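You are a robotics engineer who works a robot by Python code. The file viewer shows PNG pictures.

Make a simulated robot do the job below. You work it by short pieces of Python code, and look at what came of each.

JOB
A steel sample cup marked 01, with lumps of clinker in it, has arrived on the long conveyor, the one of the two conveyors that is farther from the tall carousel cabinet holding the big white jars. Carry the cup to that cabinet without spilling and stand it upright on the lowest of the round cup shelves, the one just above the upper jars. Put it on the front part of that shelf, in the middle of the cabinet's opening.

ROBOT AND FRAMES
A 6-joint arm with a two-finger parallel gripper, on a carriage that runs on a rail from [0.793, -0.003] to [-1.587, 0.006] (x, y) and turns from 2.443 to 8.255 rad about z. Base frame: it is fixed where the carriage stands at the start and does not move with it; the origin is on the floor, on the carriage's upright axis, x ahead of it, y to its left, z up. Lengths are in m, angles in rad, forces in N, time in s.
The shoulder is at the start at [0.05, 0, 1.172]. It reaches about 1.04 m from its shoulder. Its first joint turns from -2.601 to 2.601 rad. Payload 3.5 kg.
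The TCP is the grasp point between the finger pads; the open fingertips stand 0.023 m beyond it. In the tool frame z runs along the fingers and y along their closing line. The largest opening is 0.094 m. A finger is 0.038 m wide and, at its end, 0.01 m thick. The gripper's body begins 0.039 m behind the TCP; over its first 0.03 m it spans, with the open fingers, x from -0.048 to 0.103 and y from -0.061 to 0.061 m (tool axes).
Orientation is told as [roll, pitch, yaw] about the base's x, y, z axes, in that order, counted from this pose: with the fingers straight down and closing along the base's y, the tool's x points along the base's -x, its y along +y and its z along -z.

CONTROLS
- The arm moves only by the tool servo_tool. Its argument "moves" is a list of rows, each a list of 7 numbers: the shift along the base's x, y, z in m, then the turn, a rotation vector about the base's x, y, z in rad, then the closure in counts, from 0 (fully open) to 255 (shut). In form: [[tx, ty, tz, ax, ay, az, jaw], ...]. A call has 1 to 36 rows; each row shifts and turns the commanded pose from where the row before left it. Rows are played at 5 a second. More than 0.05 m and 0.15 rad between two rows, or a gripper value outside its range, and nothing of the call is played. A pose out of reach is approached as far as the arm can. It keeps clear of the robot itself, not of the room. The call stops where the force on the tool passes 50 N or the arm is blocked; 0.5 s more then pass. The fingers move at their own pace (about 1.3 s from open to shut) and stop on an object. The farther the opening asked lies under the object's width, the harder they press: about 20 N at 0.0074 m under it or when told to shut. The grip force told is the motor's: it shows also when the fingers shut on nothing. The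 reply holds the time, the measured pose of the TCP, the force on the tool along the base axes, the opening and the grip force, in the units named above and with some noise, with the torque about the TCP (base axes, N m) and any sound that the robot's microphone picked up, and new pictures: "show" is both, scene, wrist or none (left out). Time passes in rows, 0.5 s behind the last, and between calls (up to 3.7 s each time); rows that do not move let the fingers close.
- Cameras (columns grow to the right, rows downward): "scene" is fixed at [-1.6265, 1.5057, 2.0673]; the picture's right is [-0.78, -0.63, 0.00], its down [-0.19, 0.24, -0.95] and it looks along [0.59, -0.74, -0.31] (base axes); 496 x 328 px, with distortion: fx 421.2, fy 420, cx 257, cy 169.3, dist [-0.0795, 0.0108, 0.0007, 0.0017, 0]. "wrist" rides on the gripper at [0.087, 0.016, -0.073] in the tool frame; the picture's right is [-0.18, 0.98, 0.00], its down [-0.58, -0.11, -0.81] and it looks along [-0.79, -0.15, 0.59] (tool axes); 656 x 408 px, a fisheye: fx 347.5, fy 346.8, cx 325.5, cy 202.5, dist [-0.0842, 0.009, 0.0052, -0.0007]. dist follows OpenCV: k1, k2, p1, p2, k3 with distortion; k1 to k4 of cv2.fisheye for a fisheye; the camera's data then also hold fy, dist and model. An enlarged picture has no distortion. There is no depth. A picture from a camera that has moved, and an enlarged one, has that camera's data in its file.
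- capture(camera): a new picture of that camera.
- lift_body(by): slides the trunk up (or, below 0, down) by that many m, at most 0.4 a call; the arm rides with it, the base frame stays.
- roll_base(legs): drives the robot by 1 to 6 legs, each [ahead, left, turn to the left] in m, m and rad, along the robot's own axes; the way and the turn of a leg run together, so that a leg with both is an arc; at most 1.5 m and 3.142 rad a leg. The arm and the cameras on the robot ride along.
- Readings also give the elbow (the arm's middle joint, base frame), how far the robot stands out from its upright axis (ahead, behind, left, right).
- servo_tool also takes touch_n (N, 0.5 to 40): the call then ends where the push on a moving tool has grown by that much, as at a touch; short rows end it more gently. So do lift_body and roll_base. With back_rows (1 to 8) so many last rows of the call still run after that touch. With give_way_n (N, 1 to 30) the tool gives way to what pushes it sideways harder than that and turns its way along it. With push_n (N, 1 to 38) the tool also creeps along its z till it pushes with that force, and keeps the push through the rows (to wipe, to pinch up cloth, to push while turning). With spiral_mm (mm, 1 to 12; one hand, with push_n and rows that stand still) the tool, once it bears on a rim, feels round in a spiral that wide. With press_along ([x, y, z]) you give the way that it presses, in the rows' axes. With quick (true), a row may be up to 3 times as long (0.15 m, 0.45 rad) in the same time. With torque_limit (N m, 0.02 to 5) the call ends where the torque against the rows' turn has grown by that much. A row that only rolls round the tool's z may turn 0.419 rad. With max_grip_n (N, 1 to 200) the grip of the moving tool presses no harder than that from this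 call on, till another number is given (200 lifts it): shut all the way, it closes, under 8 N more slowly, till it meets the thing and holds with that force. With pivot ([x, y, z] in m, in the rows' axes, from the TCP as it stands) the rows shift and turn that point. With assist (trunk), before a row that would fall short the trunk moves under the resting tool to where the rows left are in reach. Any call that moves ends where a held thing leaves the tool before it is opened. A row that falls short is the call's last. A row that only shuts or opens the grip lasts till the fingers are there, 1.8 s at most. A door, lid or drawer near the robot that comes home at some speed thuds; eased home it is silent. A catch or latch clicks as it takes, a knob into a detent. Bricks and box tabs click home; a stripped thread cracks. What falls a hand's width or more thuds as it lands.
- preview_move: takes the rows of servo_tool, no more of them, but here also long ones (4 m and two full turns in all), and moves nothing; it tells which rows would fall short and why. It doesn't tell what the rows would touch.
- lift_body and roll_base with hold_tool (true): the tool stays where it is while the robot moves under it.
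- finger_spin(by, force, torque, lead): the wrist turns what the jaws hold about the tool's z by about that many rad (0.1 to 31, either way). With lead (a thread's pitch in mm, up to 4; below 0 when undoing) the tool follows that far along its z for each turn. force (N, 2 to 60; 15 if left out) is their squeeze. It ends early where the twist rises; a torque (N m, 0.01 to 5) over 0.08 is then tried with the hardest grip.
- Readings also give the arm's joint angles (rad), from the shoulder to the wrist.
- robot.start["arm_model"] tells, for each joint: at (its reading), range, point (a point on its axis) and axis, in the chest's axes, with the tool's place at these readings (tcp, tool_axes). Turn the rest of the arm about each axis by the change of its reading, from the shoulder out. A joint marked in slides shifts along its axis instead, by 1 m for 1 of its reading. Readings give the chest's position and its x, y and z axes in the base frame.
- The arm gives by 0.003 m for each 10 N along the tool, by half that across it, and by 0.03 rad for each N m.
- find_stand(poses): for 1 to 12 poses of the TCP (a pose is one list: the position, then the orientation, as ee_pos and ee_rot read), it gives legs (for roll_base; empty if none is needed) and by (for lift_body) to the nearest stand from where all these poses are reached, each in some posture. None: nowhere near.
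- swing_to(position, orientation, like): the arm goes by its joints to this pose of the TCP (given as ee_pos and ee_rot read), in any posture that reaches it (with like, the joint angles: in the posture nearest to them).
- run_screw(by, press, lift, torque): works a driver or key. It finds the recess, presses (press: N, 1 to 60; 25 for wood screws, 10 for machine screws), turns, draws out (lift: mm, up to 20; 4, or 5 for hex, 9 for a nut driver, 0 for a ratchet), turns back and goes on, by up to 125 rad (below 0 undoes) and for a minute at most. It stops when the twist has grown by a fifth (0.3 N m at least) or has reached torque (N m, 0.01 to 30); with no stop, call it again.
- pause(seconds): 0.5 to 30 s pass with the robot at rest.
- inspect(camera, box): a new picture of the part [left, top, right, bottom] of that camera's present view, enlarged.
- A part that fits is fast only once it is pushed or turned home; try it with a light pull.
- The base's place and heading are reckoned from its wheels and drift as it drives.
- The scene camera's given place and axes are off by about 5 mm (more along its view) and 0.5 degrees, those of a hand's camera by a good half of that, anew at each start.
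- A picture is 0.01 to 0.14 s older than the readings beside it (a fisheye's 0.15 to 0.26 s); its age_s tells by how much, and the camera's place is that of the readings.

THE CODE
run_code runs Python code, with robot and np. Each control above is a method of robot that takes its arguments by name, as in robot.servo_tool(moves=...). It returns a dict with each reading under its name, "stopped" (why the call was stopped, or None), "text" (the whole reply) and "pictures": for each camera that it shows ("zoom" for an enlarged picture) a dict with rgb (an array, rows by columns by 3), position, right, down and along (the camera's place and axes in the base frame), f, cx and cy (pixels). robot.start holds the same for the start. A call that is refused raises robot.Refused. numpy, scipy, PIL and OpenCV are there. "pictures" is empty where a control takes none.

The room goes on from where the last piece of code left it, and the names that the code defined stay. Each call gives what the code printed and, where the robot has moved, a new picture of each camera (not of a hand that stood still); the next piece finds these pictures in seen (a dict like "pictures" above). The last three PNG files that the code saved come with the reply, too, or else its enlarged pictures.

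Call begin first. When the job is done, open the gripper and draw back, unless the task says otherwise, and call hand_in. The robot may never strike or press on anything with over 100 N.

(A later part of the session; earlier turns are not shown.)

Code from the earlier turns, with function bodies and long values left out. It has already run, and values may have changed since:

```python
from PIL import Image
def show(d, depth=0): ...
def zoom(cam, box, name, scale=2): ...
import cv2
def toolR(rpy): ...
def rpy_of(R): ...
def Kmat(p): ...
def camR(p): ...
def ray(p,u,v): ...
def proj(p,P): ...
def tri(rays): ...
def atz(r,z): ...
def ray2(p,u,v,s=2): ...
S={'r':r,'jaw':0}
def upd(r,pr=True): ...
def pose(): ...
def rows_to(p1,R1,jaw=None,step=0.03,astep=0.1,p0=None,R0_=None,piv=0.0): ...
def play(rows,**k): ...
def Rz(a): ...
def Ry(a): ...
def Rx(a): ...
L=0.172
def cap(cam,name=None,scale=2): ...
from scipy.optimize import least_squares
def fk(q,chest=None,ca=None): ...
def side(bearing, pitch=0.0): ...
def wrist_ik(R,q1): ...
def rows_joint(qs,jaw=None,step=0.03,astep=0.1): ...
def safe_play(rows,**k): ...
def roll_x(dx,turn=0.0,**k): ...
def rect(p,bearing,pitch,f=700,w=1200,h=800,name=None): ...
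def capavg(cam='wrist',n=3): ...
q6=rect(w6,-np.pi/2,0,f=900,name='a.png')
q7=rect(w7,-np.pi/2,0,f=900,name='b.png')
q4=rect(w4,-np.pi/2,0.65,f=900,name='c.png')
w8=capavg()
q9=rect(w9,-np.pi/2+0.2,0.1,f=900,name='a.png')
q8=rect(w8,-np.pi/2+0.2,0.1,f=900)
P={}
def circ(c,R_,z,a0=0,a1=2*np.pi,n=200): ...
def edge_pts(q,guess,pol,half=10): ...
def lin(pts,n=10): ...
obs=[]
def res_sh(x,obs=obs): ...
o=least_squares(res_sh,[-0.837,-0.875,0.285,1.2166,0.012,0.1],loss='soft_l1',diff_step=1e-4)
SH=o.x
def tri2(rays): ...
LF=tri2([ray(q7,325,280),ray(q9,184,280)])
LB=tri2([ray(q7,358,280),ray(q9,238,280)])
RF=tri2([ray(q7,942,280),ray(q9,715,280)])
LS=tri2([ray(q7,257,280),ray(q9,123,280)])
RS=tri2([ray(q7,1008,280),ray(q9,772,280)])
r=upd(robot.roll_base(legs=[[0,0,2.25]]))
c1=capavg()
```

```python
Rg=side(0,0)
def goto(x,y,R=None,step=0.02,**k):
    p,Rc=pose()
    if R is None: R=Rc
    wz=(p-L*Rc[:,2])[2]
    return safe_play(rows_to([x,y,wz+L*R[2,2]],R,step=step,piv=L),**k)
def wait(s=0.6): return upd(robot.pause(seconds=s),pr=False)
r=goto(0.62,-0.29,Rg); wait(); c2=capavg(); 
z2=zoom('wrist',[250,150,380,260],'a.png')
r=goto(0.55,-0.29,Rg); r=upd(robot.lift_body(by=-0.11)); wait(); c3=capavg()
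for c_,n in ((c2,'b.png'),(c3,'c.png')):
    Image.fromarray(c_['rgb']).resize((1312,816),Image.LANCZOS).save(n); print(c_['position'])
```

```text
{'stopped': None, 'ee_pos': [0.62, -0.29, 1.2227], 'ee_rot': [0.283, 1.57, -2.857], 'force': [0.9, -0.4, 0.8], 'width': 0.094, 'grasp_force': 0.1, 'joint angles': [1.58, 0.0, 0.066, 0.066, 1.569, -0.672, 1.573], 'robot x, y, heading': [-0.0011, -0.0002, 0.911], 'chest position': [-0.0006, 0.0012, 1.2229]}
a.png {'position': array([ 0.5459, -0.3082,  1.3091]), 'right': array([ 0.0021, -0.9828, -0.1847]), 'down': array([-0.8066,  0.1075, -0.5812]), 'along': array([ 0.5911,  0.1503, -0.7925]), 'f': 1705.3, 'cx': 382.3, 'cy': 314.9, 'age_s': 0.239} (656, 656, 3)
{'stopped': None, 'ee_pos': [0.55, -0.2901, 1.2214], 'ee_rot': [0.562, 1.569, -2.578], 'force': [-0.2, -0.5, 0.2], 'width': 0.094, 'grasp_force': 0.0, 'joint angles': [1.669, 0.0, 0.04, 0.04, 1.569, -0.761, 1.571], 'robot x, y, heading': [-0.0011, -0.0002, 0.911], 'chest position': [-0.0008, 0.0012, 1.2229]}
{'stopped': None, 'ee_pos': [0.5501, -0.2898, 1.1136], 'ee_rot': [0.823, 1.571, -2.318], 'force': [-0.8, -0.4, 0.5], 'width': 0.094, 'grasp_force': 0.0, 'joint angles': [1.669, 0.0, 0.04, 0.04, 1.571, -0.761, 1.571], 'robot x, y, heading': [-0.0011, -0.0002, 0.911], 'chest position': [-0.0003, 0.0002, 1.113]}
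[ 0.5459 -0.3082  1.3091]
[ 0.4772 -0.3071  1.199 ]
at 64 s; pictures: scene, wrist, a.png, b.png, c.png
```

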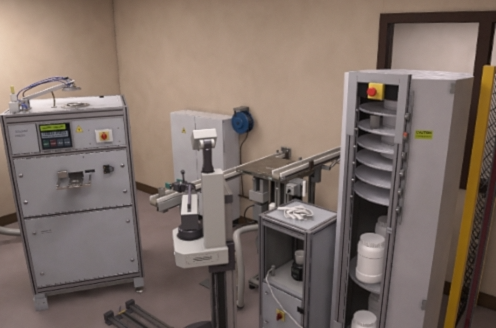

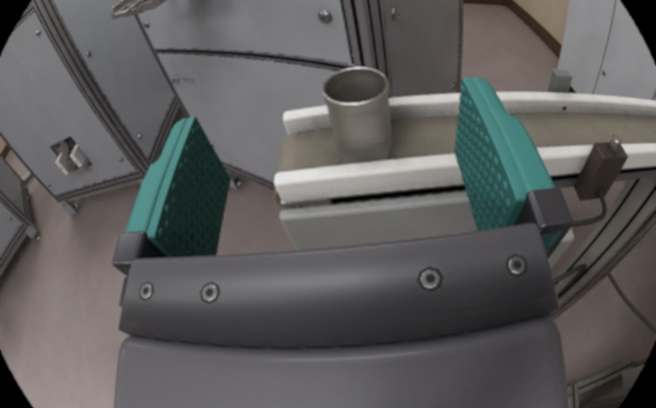

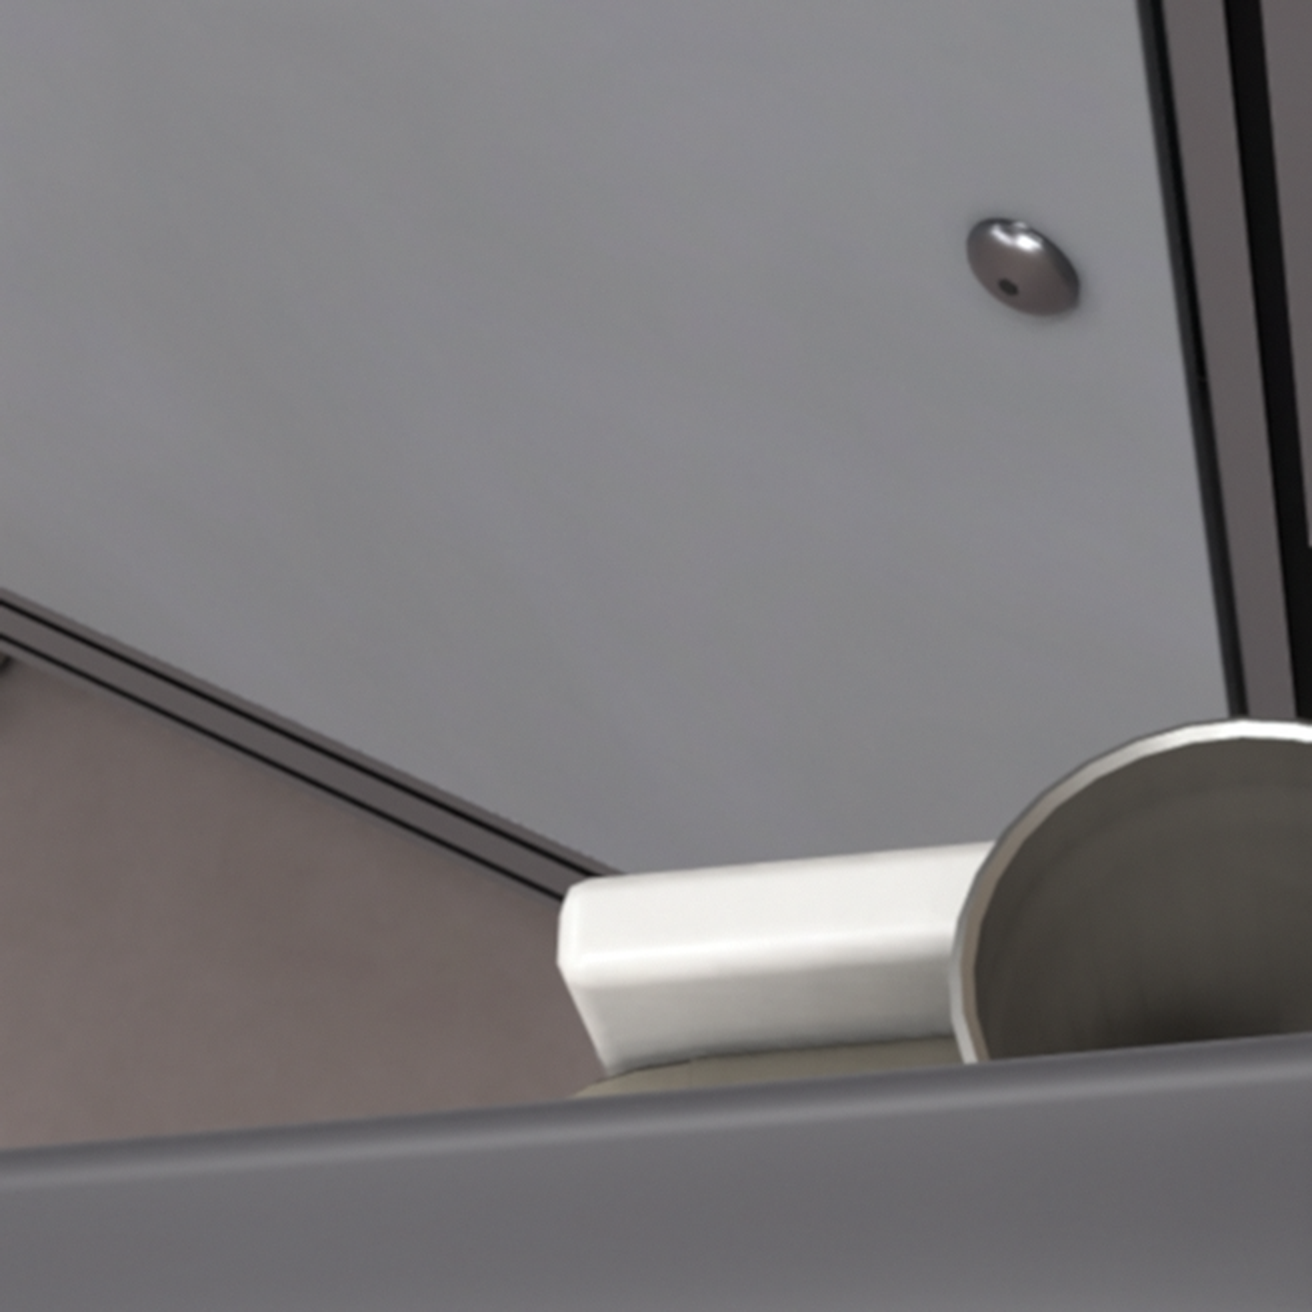

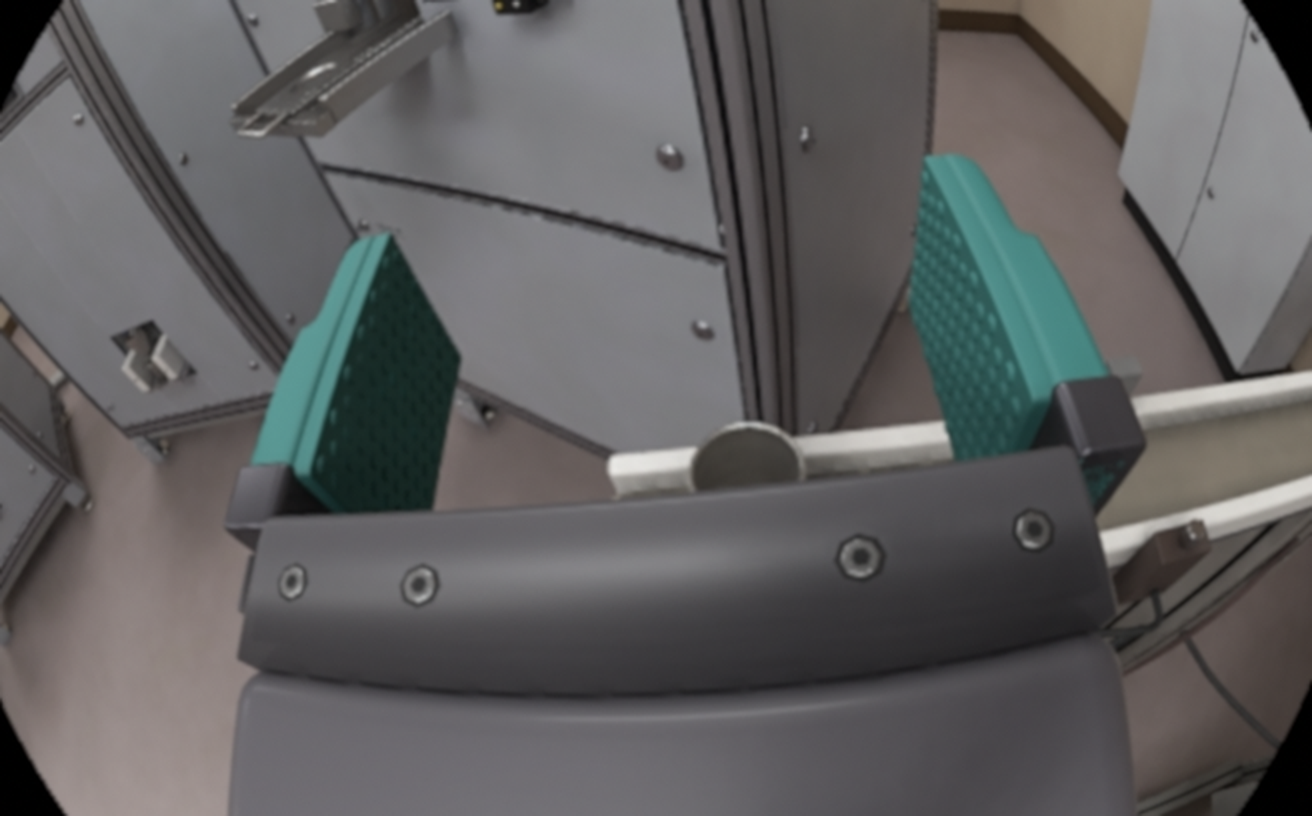

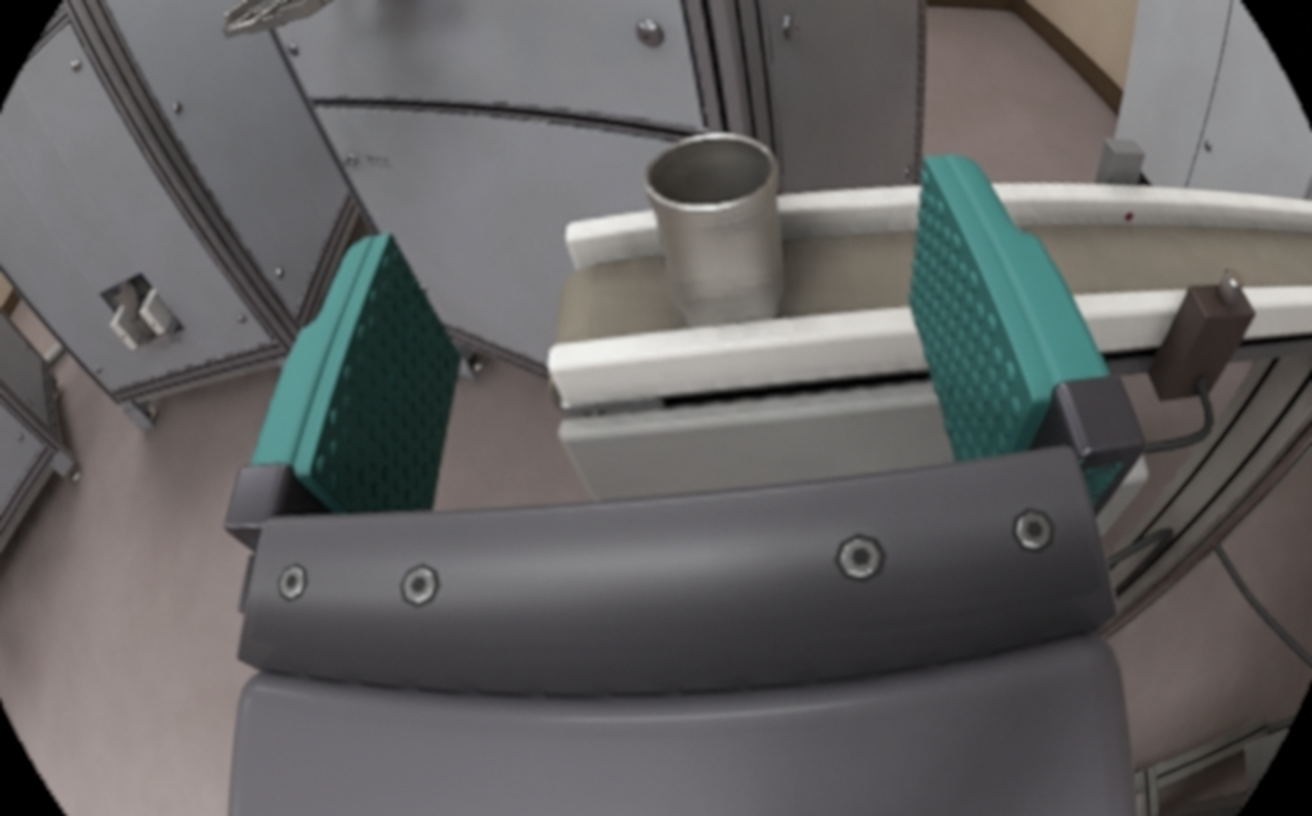

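```python
def up(pts,s=2): return [((u+.5)/s-.5,(v+.5)/s-.5) for u,v in pts]
rimobs=[(c1,up([(809,330),(857,288),(908,325),(860,367),(822,302),(895,300)])),
 (c2,up([(690,472),(745,421),(806,462),(707,437),(787,432)])),
 (c3,up([(645,178),(715,132),(779,166),(712,211),(668,146),(760,142)])),
 (z2,up([(950,990),(985,852),(1100,757),(1240,717),(1310,722)]))]
def cres(view,C,pts):
    uv=proj(view,C); out=[]
    for pt in pts:
        i=np.argmin(np.hypot(*(uv[:-1]-pt).T)); t=uv[i+1]-uv[i]; t/=np.linalg.norm(t)
        out.append((t[0]*(pt[1]-uv[i,1])-t[1]*(pt[0]-uv[i,0]))*347/view['f'])
    return out
def rr(x): return np.concatenate([cres(v,circ(x[:2],x[3],x[2],n=720),pts) for v,pts in rimobs])
o=least_squares(rr,[0.71,-0.3,1.02,0.026],diff_step=1e-4); print('rim',o.x,np.round(rr(o.x),1)); RIM=o.x
print('far rail end',tri([ray2(c1,716,345),ray2(c2,609,459),ray2(c3,567,228)]))
print('near rail end',tri([ray2(c1,726,459),ray2(c3,549,351)]))
print('red dot',tri([ray2(c1,1145,326),ray2(c3,1129,216)]))
print('sensor top',tri([ray2(c1,1220,393),ray2(c2,1194,528),ray2(c3,1230,279)]))
r=upd(robot.lift_body(by=0.17))
r=goto(0.70,-0.30,side(0,0.65)); wait(); c4=capavg(); print(c4['position'])
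c=proj(c4,[RIM[0],RIM[1],RIM[2]-0.02])[0]; print(c)
z4=zoom('wrist',[int(c[0]-55),int(c[1]-55),int(c[0]+55),int(c[1]+55)],'a.png',1)
```

```text
rim [ 0.6988 -0.3016  1.0485  0.0262] [ 0.4  0.7 -0.8  0.4 -0.6  0.9 -0.6  0.7 -0.5  0.5  0.3 -0.5  1.  -0.2
  0.9  0.4 -0.2 -0.2  0.1 -0.6 -0.4 -0.6]
far rail end (array([ 0.7485, -0.2243,  0.9912]), [0.001, 0.0007, 0.0004])
near rail end (array([ 0.6642, -0.2247,  0.9938]), [0.0002, 0.0002])
red dot (array([ 0.7299, -0.531 ,  0.9852]), [0.0002, 0.0002])
sensor top (array([ 0.645 , -0.5367,  1.0207]), [0.0009, 0.0003, 0.001])
{'stopped': None, 'ee_pos': [0.5491, -0.29, 1.283], 'ee_rot': [0.147, 1.568, -2.994], 'force': [-1.4, 0.2, -0.4], 'width': 0.094, 'grasp_force': 0.1, 'joint angles': [1.669, 0.0, 0.04, 0.04, 1.567, -0.761, 1.573], 'robot x, y, heading': [-0.0011, -0.0002, 0.911], 'chest position': [-0.0006, 0.0001, 1.2823]}
{'stopped': None, 'ee_pos': [0.6997, -0.2999, 1.1785], 'ee_rot': [0.0, 0.926, 3.141], 'force': [0.1, 0.1, 0.2], 'width': 0.094, 'grasp_force': 0.0, 'joint angles': [1.477, 0.0, 0.115, 0.115, 0.62, -0.833, 2.327], 'robot x, y, heading': [-0.0011, -0.0002, 0.911], 'chest position': [-0.0005, -0.0012, 1.2825]}
[ 0.6936 -0.3163  1.292 ]
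[357.0035 190.814 ]
a.png {'position': array([ 0.6936, -0.3163,  1.292 ]), 'right': array([-0.1101, -0.9829, -0.1479]), 'down': array([-0.994 ,  0.1083,  0.0202]), 'along': array([-0.0039,  0.1493, -0.9888]), 'f': 1989.6, 'cx': 137.6, 'cy': 404.3, 'age_s': 0.237} (656, 656, 3)
at 71 s; pictures: scene, wrist, a.png
```

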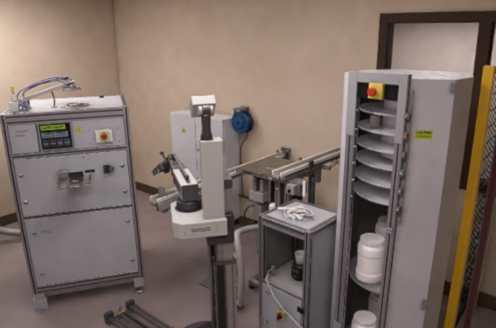

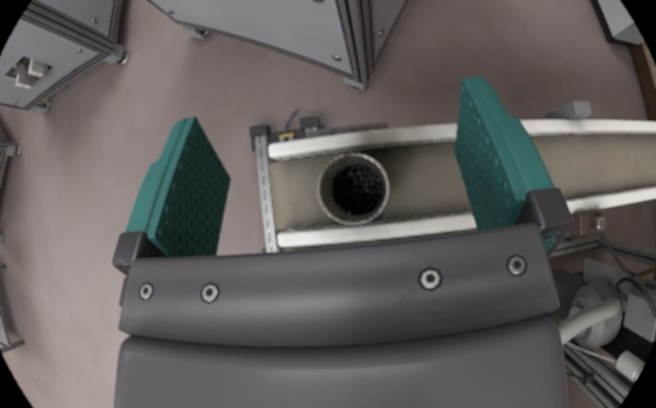

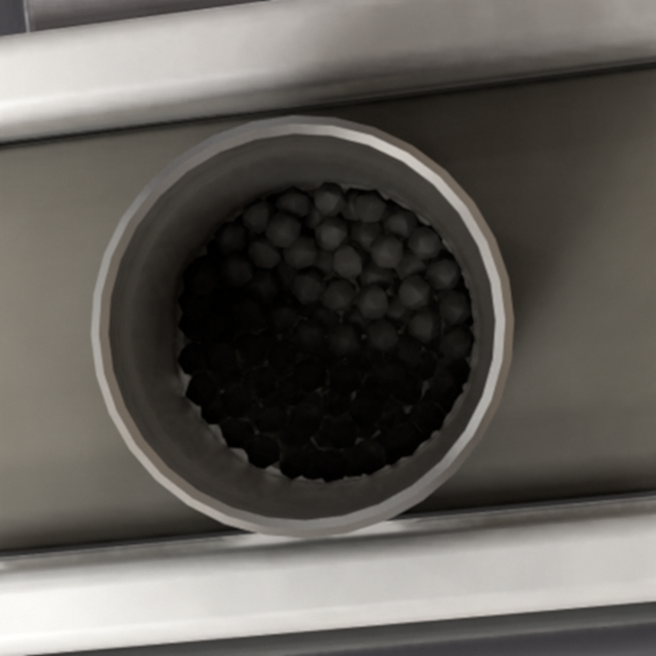

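```python
rimobs.append((z4,[(92,325),(302,115),(513,325),(303,536),(152,178),(452,176),(452,475),(155,476)]))
o=least_squares(rr,[0.71,-0.3,1.02,0.026],diff_step=1e-4); print('rim',o.x,np.round(rr(o.x),1)); RIM=o.x
def line_fit(obs,x0):
    # horizontal line x = a + b*(y+0.3), height z
    def f(x):
        ys=np.linspace(-0.6,-0.2,800); C=np.stack([x[0]+x[1]*(ys+0.3),ys,np.full(800,x[2])],1)
        return np.concatenate([cres(v,C,pts) for v,pts in obs])
    o=least_squares(f,x0,diff_step=1e-3); return o.x,np.round(f(o.x),1)
print('far belt edge',line_fit([(z4,[(20,143),(180,123),(480,87),(640,68)]),(c3,up([(620,260),(850,234),(1100,226)])),(z2,up([(700,1058),(940,1036)]))],[0.73,0.03,0.975]))
print('near rail outer top',line_fit([(z4,[(200,640),(600,608)]),(c3,up([(600,362),(850,337)])),(c1,up([(760,468),(900,450)]))],[0.66,0.03,0.99]))
for rb in (0.023,0.024,0.025):
    f=lambda x: np.array(cres(c1,circ(RIM[:2],rb,x[0],n=720),up([(856,439),(830,432),(885,431)])))
    print(rb,least_squares(f,[0.975],diff_step=1e-4).x)
zc2=zoom('scene',[150,180,190,215],'a.png')
```

```text
rim [ 0.6999 -0.3011  1.0478  0.0259] [ 0.1  0.7  0.1  0.9 -0.9  1.3 -0.8  0.4  0.3  0.1  0.6 -0.6  1.3  0.8
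  1.1  0.6  0.4 -0.3 -0.2 -1.  -0.6 -0.7  0.8 -0.1 -1.3 -0.4  0.7 -0.8
 -0.8  0.3]
far belt edge (array([0.7361, 0.0093, 0.9748]), array([ 0.1,  0.2,  0.1,  0. ,  0.2,  0.7, -0.5, -0.6, -0.4]))
near rail outer top (array([0.6557, 0.0141, 0.9924]), array([-0.3, -0.1, -0.4, -0.7,  0.3,  1.4]))
0.023 [0.9764]
0.024 [0.9783]
0.025 [0.9801]
a.png {'position': array([-1.6265,  1.5057,  2.0673]), 'right': array([-0.7801, -0.6257,  0.    ]), 'down': array([-0.1942,  0.2421, -0.9506]), 'along': array([ 0.5948, -0.7416, -0.3103]), 'f': 3855.0, 'cx': 1048.6, 'cy': -98.3, 'age_s': 0.136} (324, 496, 3)
at 71 s; pictures: a.png
```

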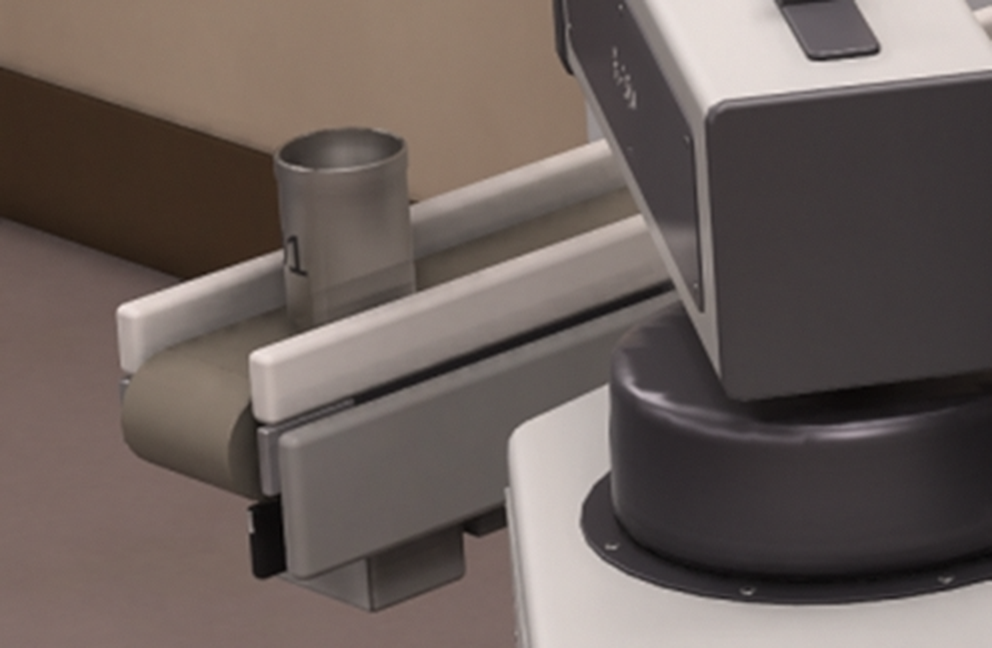

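```python
PH=0.14; Rg=side(0,PH)
r=goto(0.59,-0.301,Rg); wait()
r=upd(robot.lift_body(by=float(1.06-pose()[0][2]))); wait()
r=upd(robot.lift_body(by=float(1.021-pose()[0][2]),touch_n=6)); wait()
c5=capavg()
def draw(p,curves,name,s=2):
    im=cv2.resize(p['rgb'],None,fx=s,fy=s,interpolation=cv2.INTER_CUBIC)
    for C,col in curves:
        uv=(proj(p,C)+0.5)*s-0.5
        for a in uv:
            if abs(a).max()<5000: cv2.circle(im,(int(round(a[0])),int(round(a[1]))),1,col,-1)
    Image.fromarray(im).save(name)
draw(c5,[(circ(RIM[:2],RIM[3],RIM[2],n=40),(255,0,0)),(circ(RIM[:2],0.024,0.976,n=40),(255,0,0))],'a.png')
print(pose())
```

```text
{'stopped': None, 'ee_pos': [0.5924, -0.3022, 1.2587], 'ee_rot': [-0.002, 1.432, 3.142], 'force': [0.0, 0.0, 0.1], 'width': 0.094, 'grasp_force': 0.1, 'joint angles': [1.625, 0.0, 0.059, 0.059, 1.36, -0.728, 1.73], 'robot x, y, heading': [-0.0011, -0.0002, 0.911], 'chest position': [-0.0004, -0.0012, 1.2825]}
{'stopped': None, 'ee_pos': [0.5911, -0.3001, 1.0593], 'ee_rot': [-0.003, 1.43, 3.14], 'force': [0.3, 0.6, 0.4], 'width': 0.094, 'grasp_force': 0.0, 'joint angles': [1.625, 0.0, 0.059, 0.059, 1.354, -0.728, 1.733], 'robot x, y, heading': [-0.0011, -0.0002, 0.911], 'chest position': [-0.0004, 0.0002, 1.086]}
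{'stopped': None, 'ee_pos': [0.5913, -0.3001, 1.0226], 'ee_rot': [0.001, 1.423, 3.142], 'force': [0.5, 0.3, -0.6], 'width': 0.094, 'grasp_force': 0.1, 'joint angles': [1.625, 0.0, 0.059, 0.059, 1.351, -0.728, 1.737], 'robot x, y, heading': [-0.0011, -0.0002, 0.911], 'chest position': [-0.001, -0.0008, 1.0471]}
(array([ 0.5912, -0.3001,  1.0226]), array([[ 0.1473, -0.0026,  0.9891],
       [-0.0002, -1.    , -0.0026],
       [ 0.9891,  0.0001, -0.1473]]))
at 82 s; pictures: scene, wrist, a.png
```

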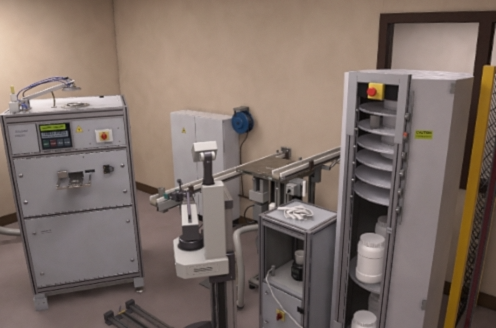

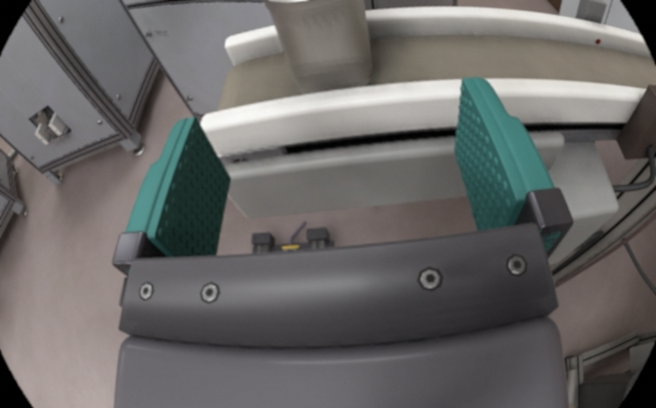

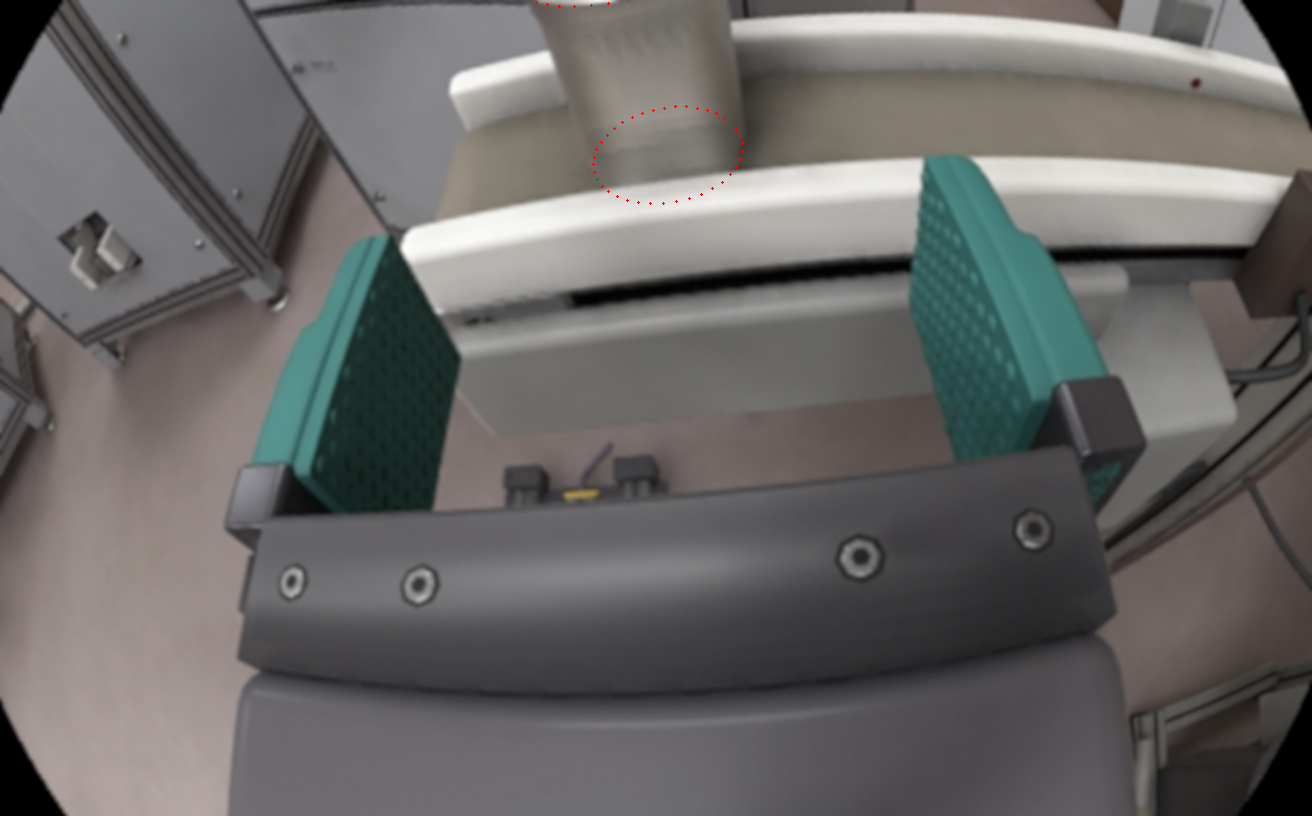

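```python
r=goto(0.655,-0.301,Rg,step=0.01,touch_n=4); wait()
c6=capavg(); draw(c6,[(circ(RIM[:2],RIM[3],RIM[2],n=40),(255,0,0)),(circ(RIM[:2],0.024,0.976,n=40),(255,0,0))],'a.png')
if not r['stopped']:
    r=goto(0.696,-0.301,Rg,step=0.006,touch_n=4); wait()
    c7=capavg(); draw(c7,[(circ(RIM[:2],RIM[3],RIM[2],n=40),(255,0,0)),(circ(RIM[:2],0.024,0.976,n=40),(255,0,0))],'b.png')
zc3=zoom('scene',[150,175,200,215],'c.png')
print(S['r']['text'])
```

```text
{'stopped': None, 'ee_pos': [0.6553, -0.3023, 1.0216], 'ee_rot': [0.001, 1.434, 3.142], 'force': [0.2, 0.3, 0.0], 'width': 0.094, 'grasp_force': 0.1, 'joint angles': [1.552, 0.0, 0.084, 0.084, 1.347, -0.656, 1.749], 'robot x, y, heading': [-0.0011, -0.0002, 0.911], 'chest position': [-0.0017, -0.0009, 1.0465]}
{'stopped': None, 'ee_pos': [0.6952, -0.3011, 1.0218], 'ee_rot': [-0.003, 1.433, 3.141], 'force': [0.5, -0.2, 0.2], 'width': 0.094, 'grasp_force': 0.0, 'joint angles': [1.51, 0.0, 0.099, 0.099, 1.33, -0.616, 1.768], 'robot x, y, heading': [-0.0011, -0.0002, 0.911], 'chest position': [-0.0017, -0.001, 1.0465]}
c.png {'position': array([-1.6265,  1.5057,  2.0673]), 'right': array([-0.7801, -0.6257,  0.    ]), 'down': array([-0.1942,  0.2421, -0.9506]), 'along': array([ 0.5948, -0.7416, -0.3103]), 'f': 3377.3, 'cx': 909.2, 'cy': -46.0, 'age_s': 0.128} (324, 496, 3)
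clock: 88.1
ee_pos: [0.695, -0.3008, 1.0222]
ee_rot: [-0.001, 1.435, 3.139]
force: [0.5, -0.4, -0.1]
mean force: [-0.18, -0.05, -0.06]
ft_torque: [0.0, 0.02, -0.01]
width: 0.094
grasp_force: 0.0
joint angles: [1.51, 0.0, 0.099, 0.099, 1.333, -0.616, 1.766]
elbow: [0.4462, -0.2428, 1.0486]
trunk travel left (down, up): [-0.571, 0.399]
robot x, y, heading: [-0.0011, -0.0002, 0.911]
stands out: [0.71, 1.196, 1.496, 0.868]
chest position: [-0.0017, -0.0009, 1.0465]
chest axes: [[0.6148, 0.7887, 0.0], [-0.7887, 0.6148, 0.0], [0.0, 0.0, 1.0]]
at 88 s; pictures: scene, wrist, a.png, b.png, c.png
```

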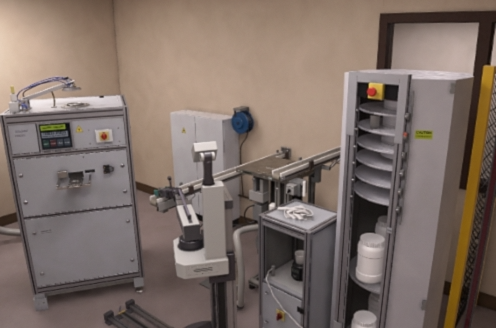

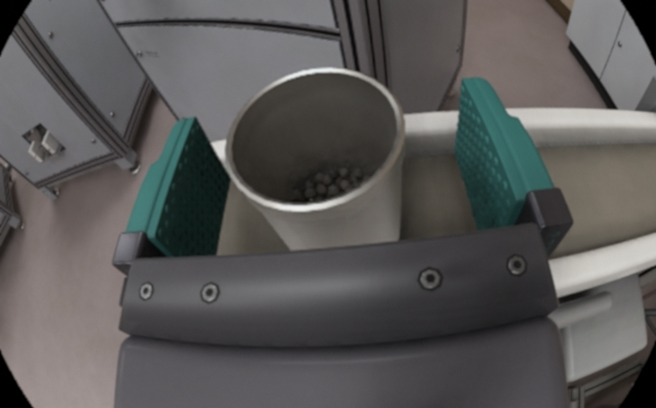

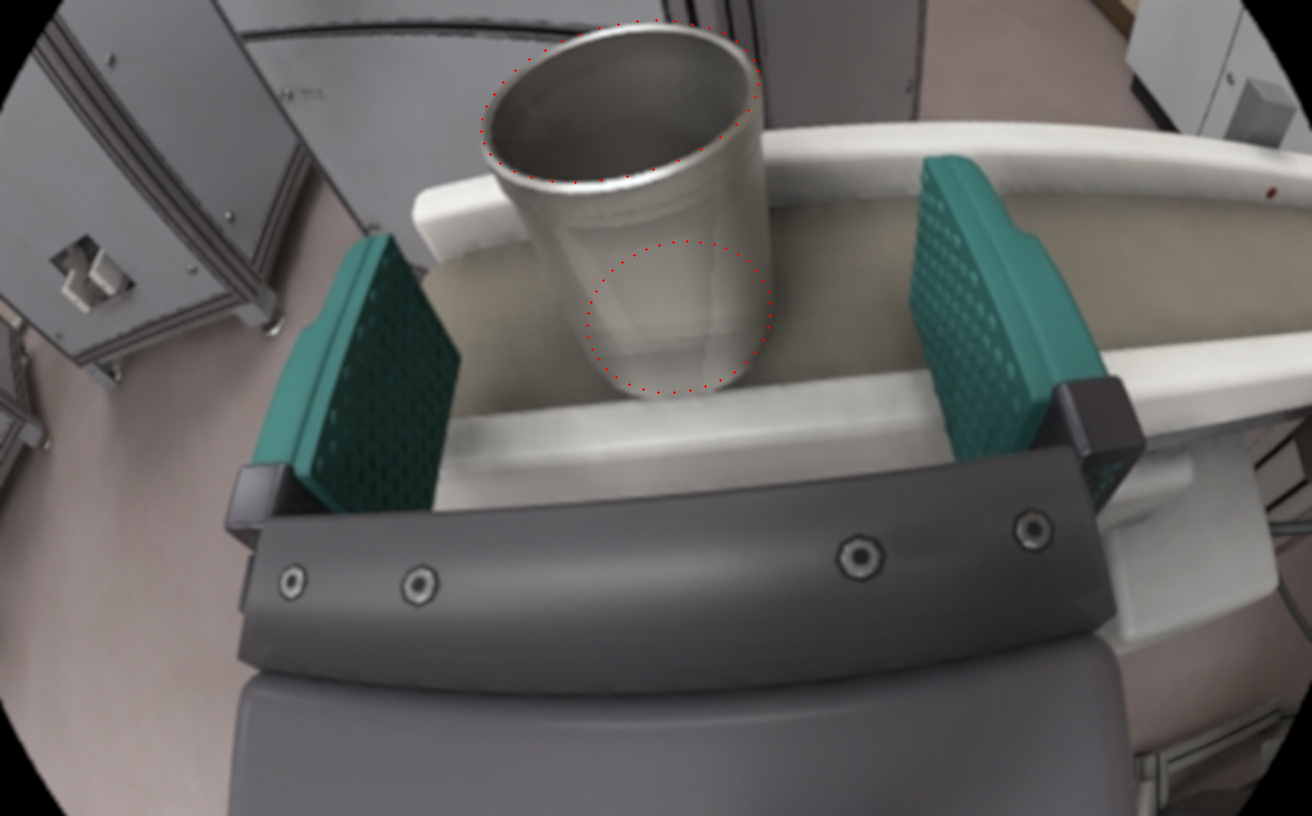

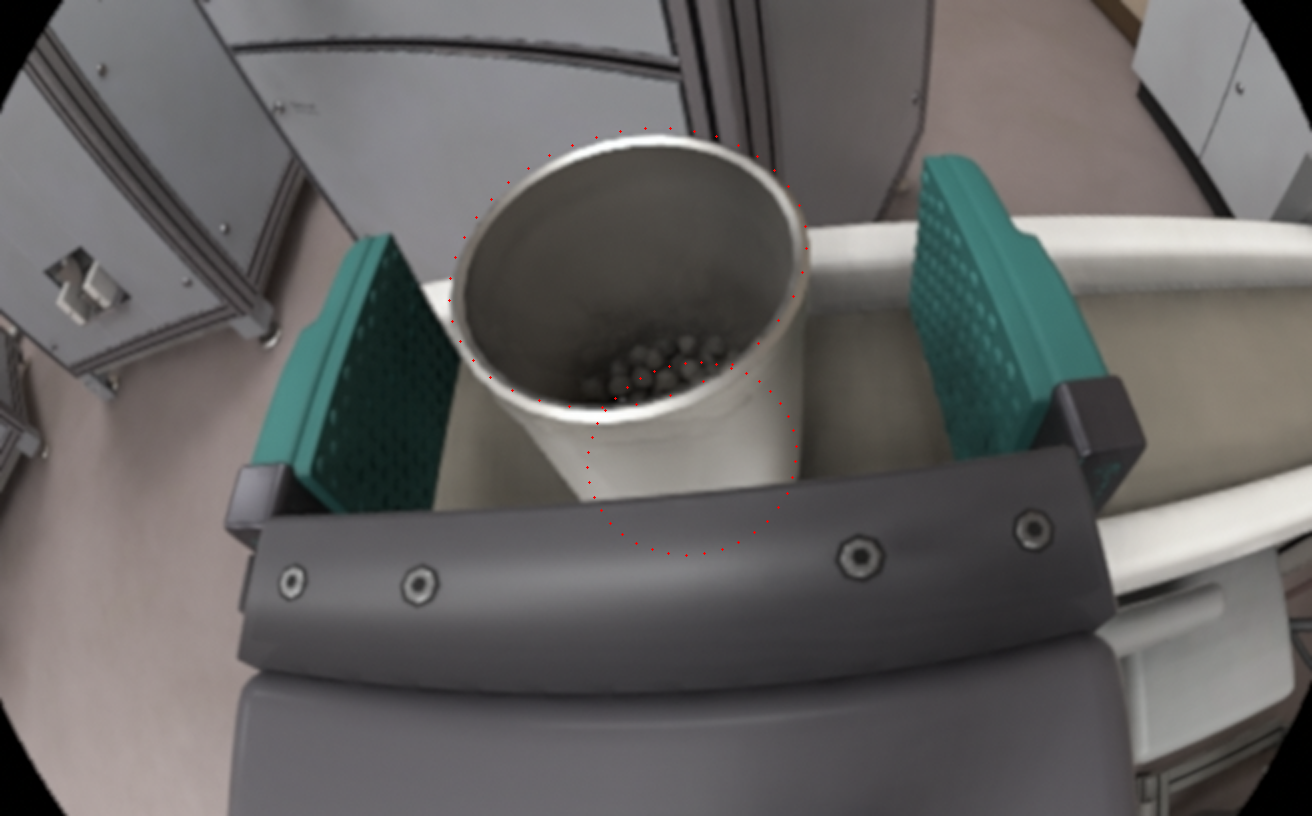

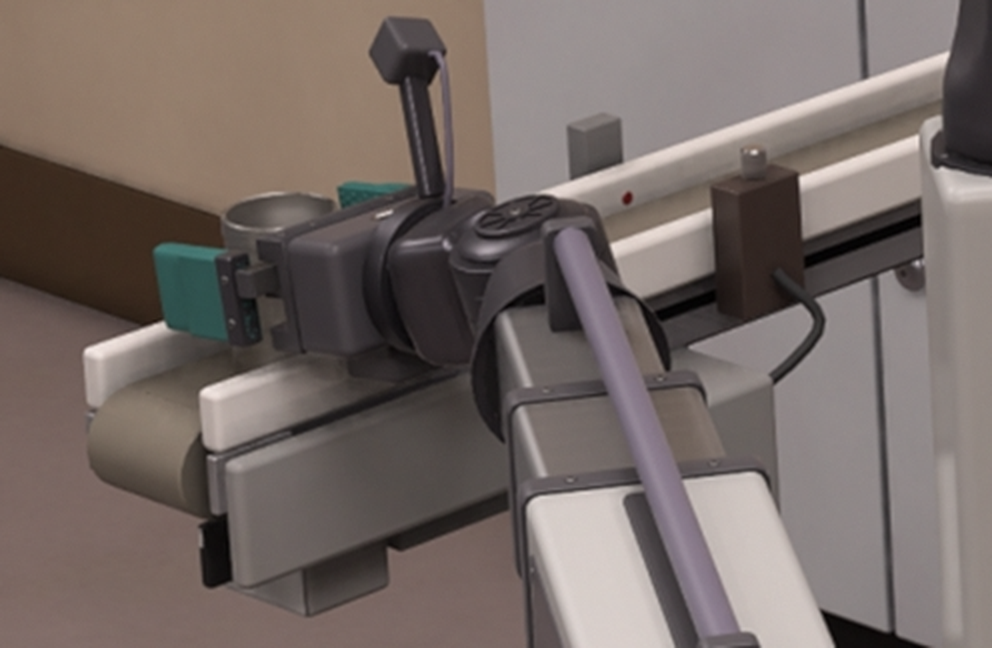

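```python
p,R=pose()
for y in (-0.047,0.047):
    for x in (0.019,-0.019): print(y,x,proj(c7,p+R@[x,y,0.023])*2)
rows=[[0,0,0,0,0,0,j] for j in (40,70,90,100,108,116,124,132,145,170,255,255,255)]
r=upd(robot.servo_tool(moves=rows)); S['jaw']=255
r=wait(1.0); print(r['text']); GRASP=pose()
c8=capavg(); draw(c8,[(circ(RIM[:2],RIM[3],RIM[2],n=40),(255,0,0))],'a.png')
```

```text
-0.047 0.019 [[388.2335 241.4245]]
-0.047 -0.019 [[460.4826 365.2642]]
0.047 0.019 [[900.8201 164.6955]]
0.047 -0.019 [[890.3475 313.4088]]
{'stopped': None, 'ee_pos': [0.6952, -0.3008, 1.0222], 'ee_rot': [0.023, 1.434, -3.117], 'force': [0.3, -1.0, 0.5], 'width': 0.0497, 'grasp_force': 20.0, 'joint angles': [1.51, 0.0, 0.099, 0.099, 1.335, -0.614, 1.761], 'robot x, y, heading': [-0.0011, -0.0002, 0.911], 'chest position': [-0.0016, -0.001, 1.0465]}
clock: 92.3
ee_pos: [0.6951, -0.3007, 1.0222]
ee_rot: [0.02, 1.434, -3.121]
force: [0.2, -0.5, -0.5]
mean force: [0.32, -0.67, 0.02]
ft_torque: [-0.02, 0.01, 0.0]
width: 0.0497
grasp_force: 20.6
joint angles: [1.51, 0.0, 0.099, 0.099, 1.335, -0.614, 1.763]
elbow: [0.4438, -0.246, 1.0478]
trunk travel left (down, up): [-0.571, 0.399]
robot x, y, heading: [-0.0011, -0.0002, 0.911]
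stands out: [0.71, 1.196, 1.496, 0.868]
chest position: [-0.0016, -0.001, 1.0465]
chest axes: [[0.6148, 0.7887, 0.0], [-0.7887, 0.6148, 0.0001], [0.0001, -0.0001, 1.0]]
at 92 s; pictures: scene, wrist, a.png
```

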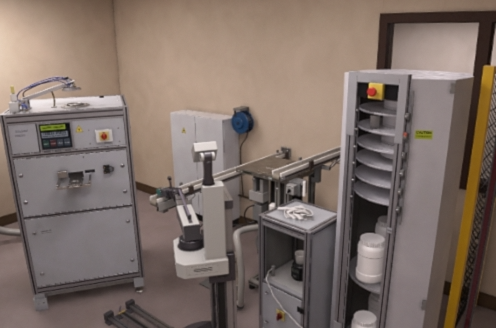

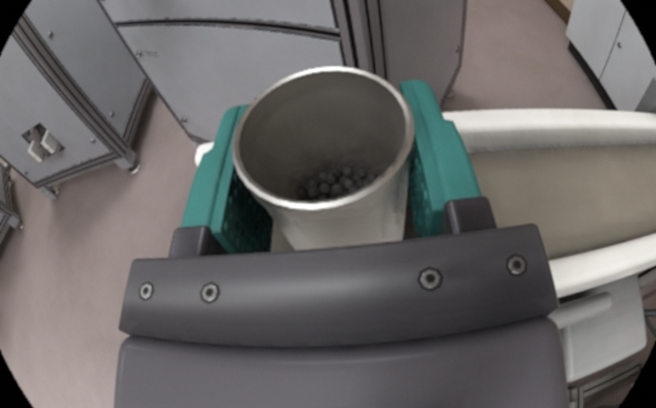

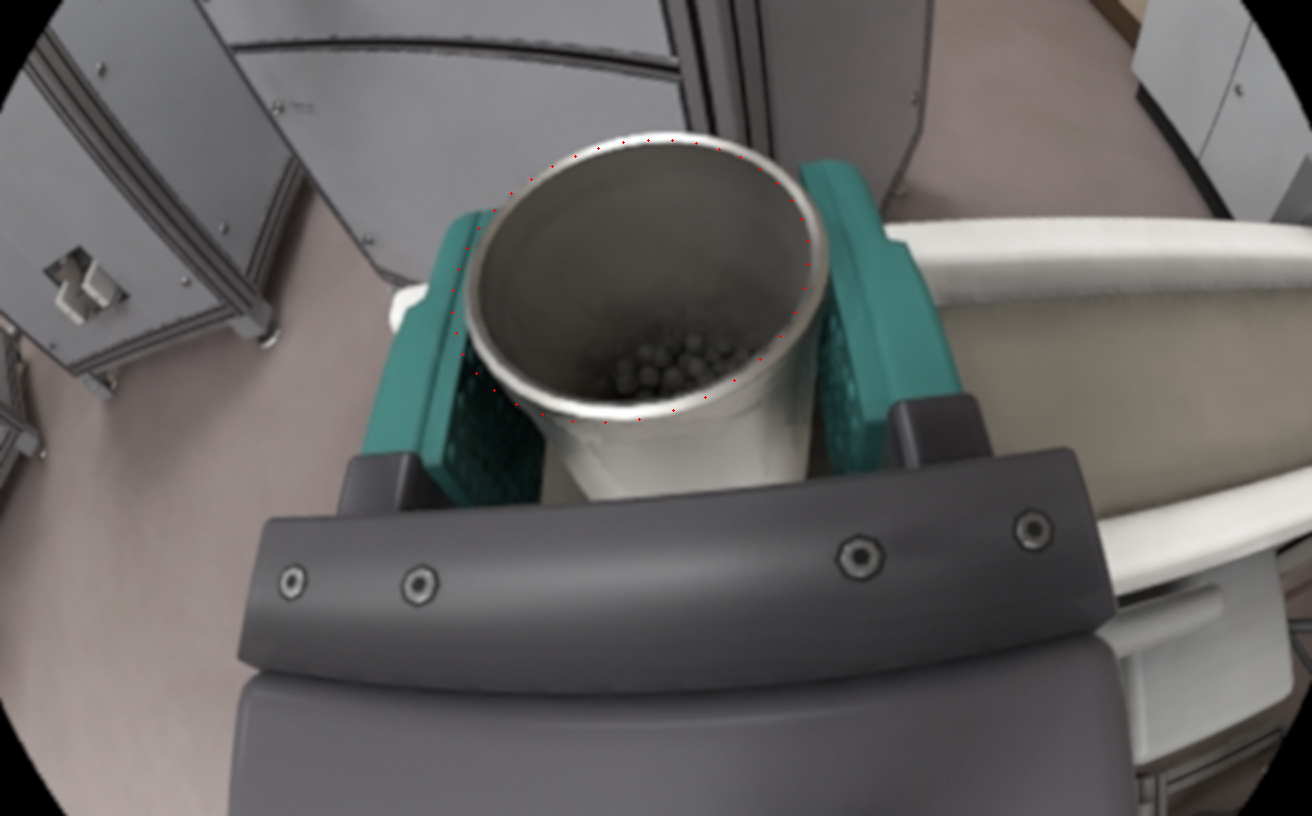

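```python
r=upd(robot.lift_body(by=0.03,touch_n=10)); r=wait(1.0); print(r['text'])
c9=capavg(); Image.fromarray(c9['rgb']).resize((1312,816),Image.LANCZOS).save('a.png')
zc4=zoom('scene',[150,170,200,210],'b.png')
```

```text
{'stopped': None, 'ee_pos': [0.6961, -0.3006, 1.0512], 'ee_rot': [0.007, 1.436, -3.134], 'force': [0.5, 0.4, -2.1], 'width': 0.0497, 'grasp_force': 19.9, 'joint angles': [1.511, 0.0, 0.099, 0.099, 1.333, -0.616, 1.765], 'robot x, y, heading': [-0.0011, -0.0002, 0.911], 'chest position': [-0.0002, -0.0008, 1.0756]}
clock: 95.7
ee_pos: [0.6961, -0.3006, 1.0511]
ee_rot: [0.007, 1.436, -3.134]
force: [0.3, 0.3, -2.7]
mean force: [0.11, 0.08, -2.6]
ft_torque: [-0.01, -0.01, -0.01]
width: 0.0497
grasp_force: 19.7
joint angles: [1.511, 0.0, 0.099, 0.099, 1.333, -0.616, 1.765]
elbow: [0.4431, -0.2425, 1.0761]
trunk travel left (down, up): [-0.601, 0.369]
robot x, y, heading: [-0.0011, -0.0002, 0.911]
stands out: [0.71, 1.196, 1.496, 0.868]
chest position: [-0.0002, -0.0008, 1.0755]
chest axes: [[0.6148, 0.7887, 0.0], [-0.7887, 0.6148, 0.0002], [0.0002, -0.0001, 1.0]]
b.png {'position': array([-1.6265,  1.5057,  2.0673]), 'right': array([-0.7801, -0.6257,  0.    ]), 'down': array([-0.1942,  0.2421, -0.9506]), 'along': array([ 0.5948, -0.7416, -0.3103]), 'f': 3384.7, 'cx': 910.7, 'cy': -5.7, 'age_s': 0.116} (324, 496, 3)
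at 96 s; pictures: scene, wrist, a.png, b.png
```

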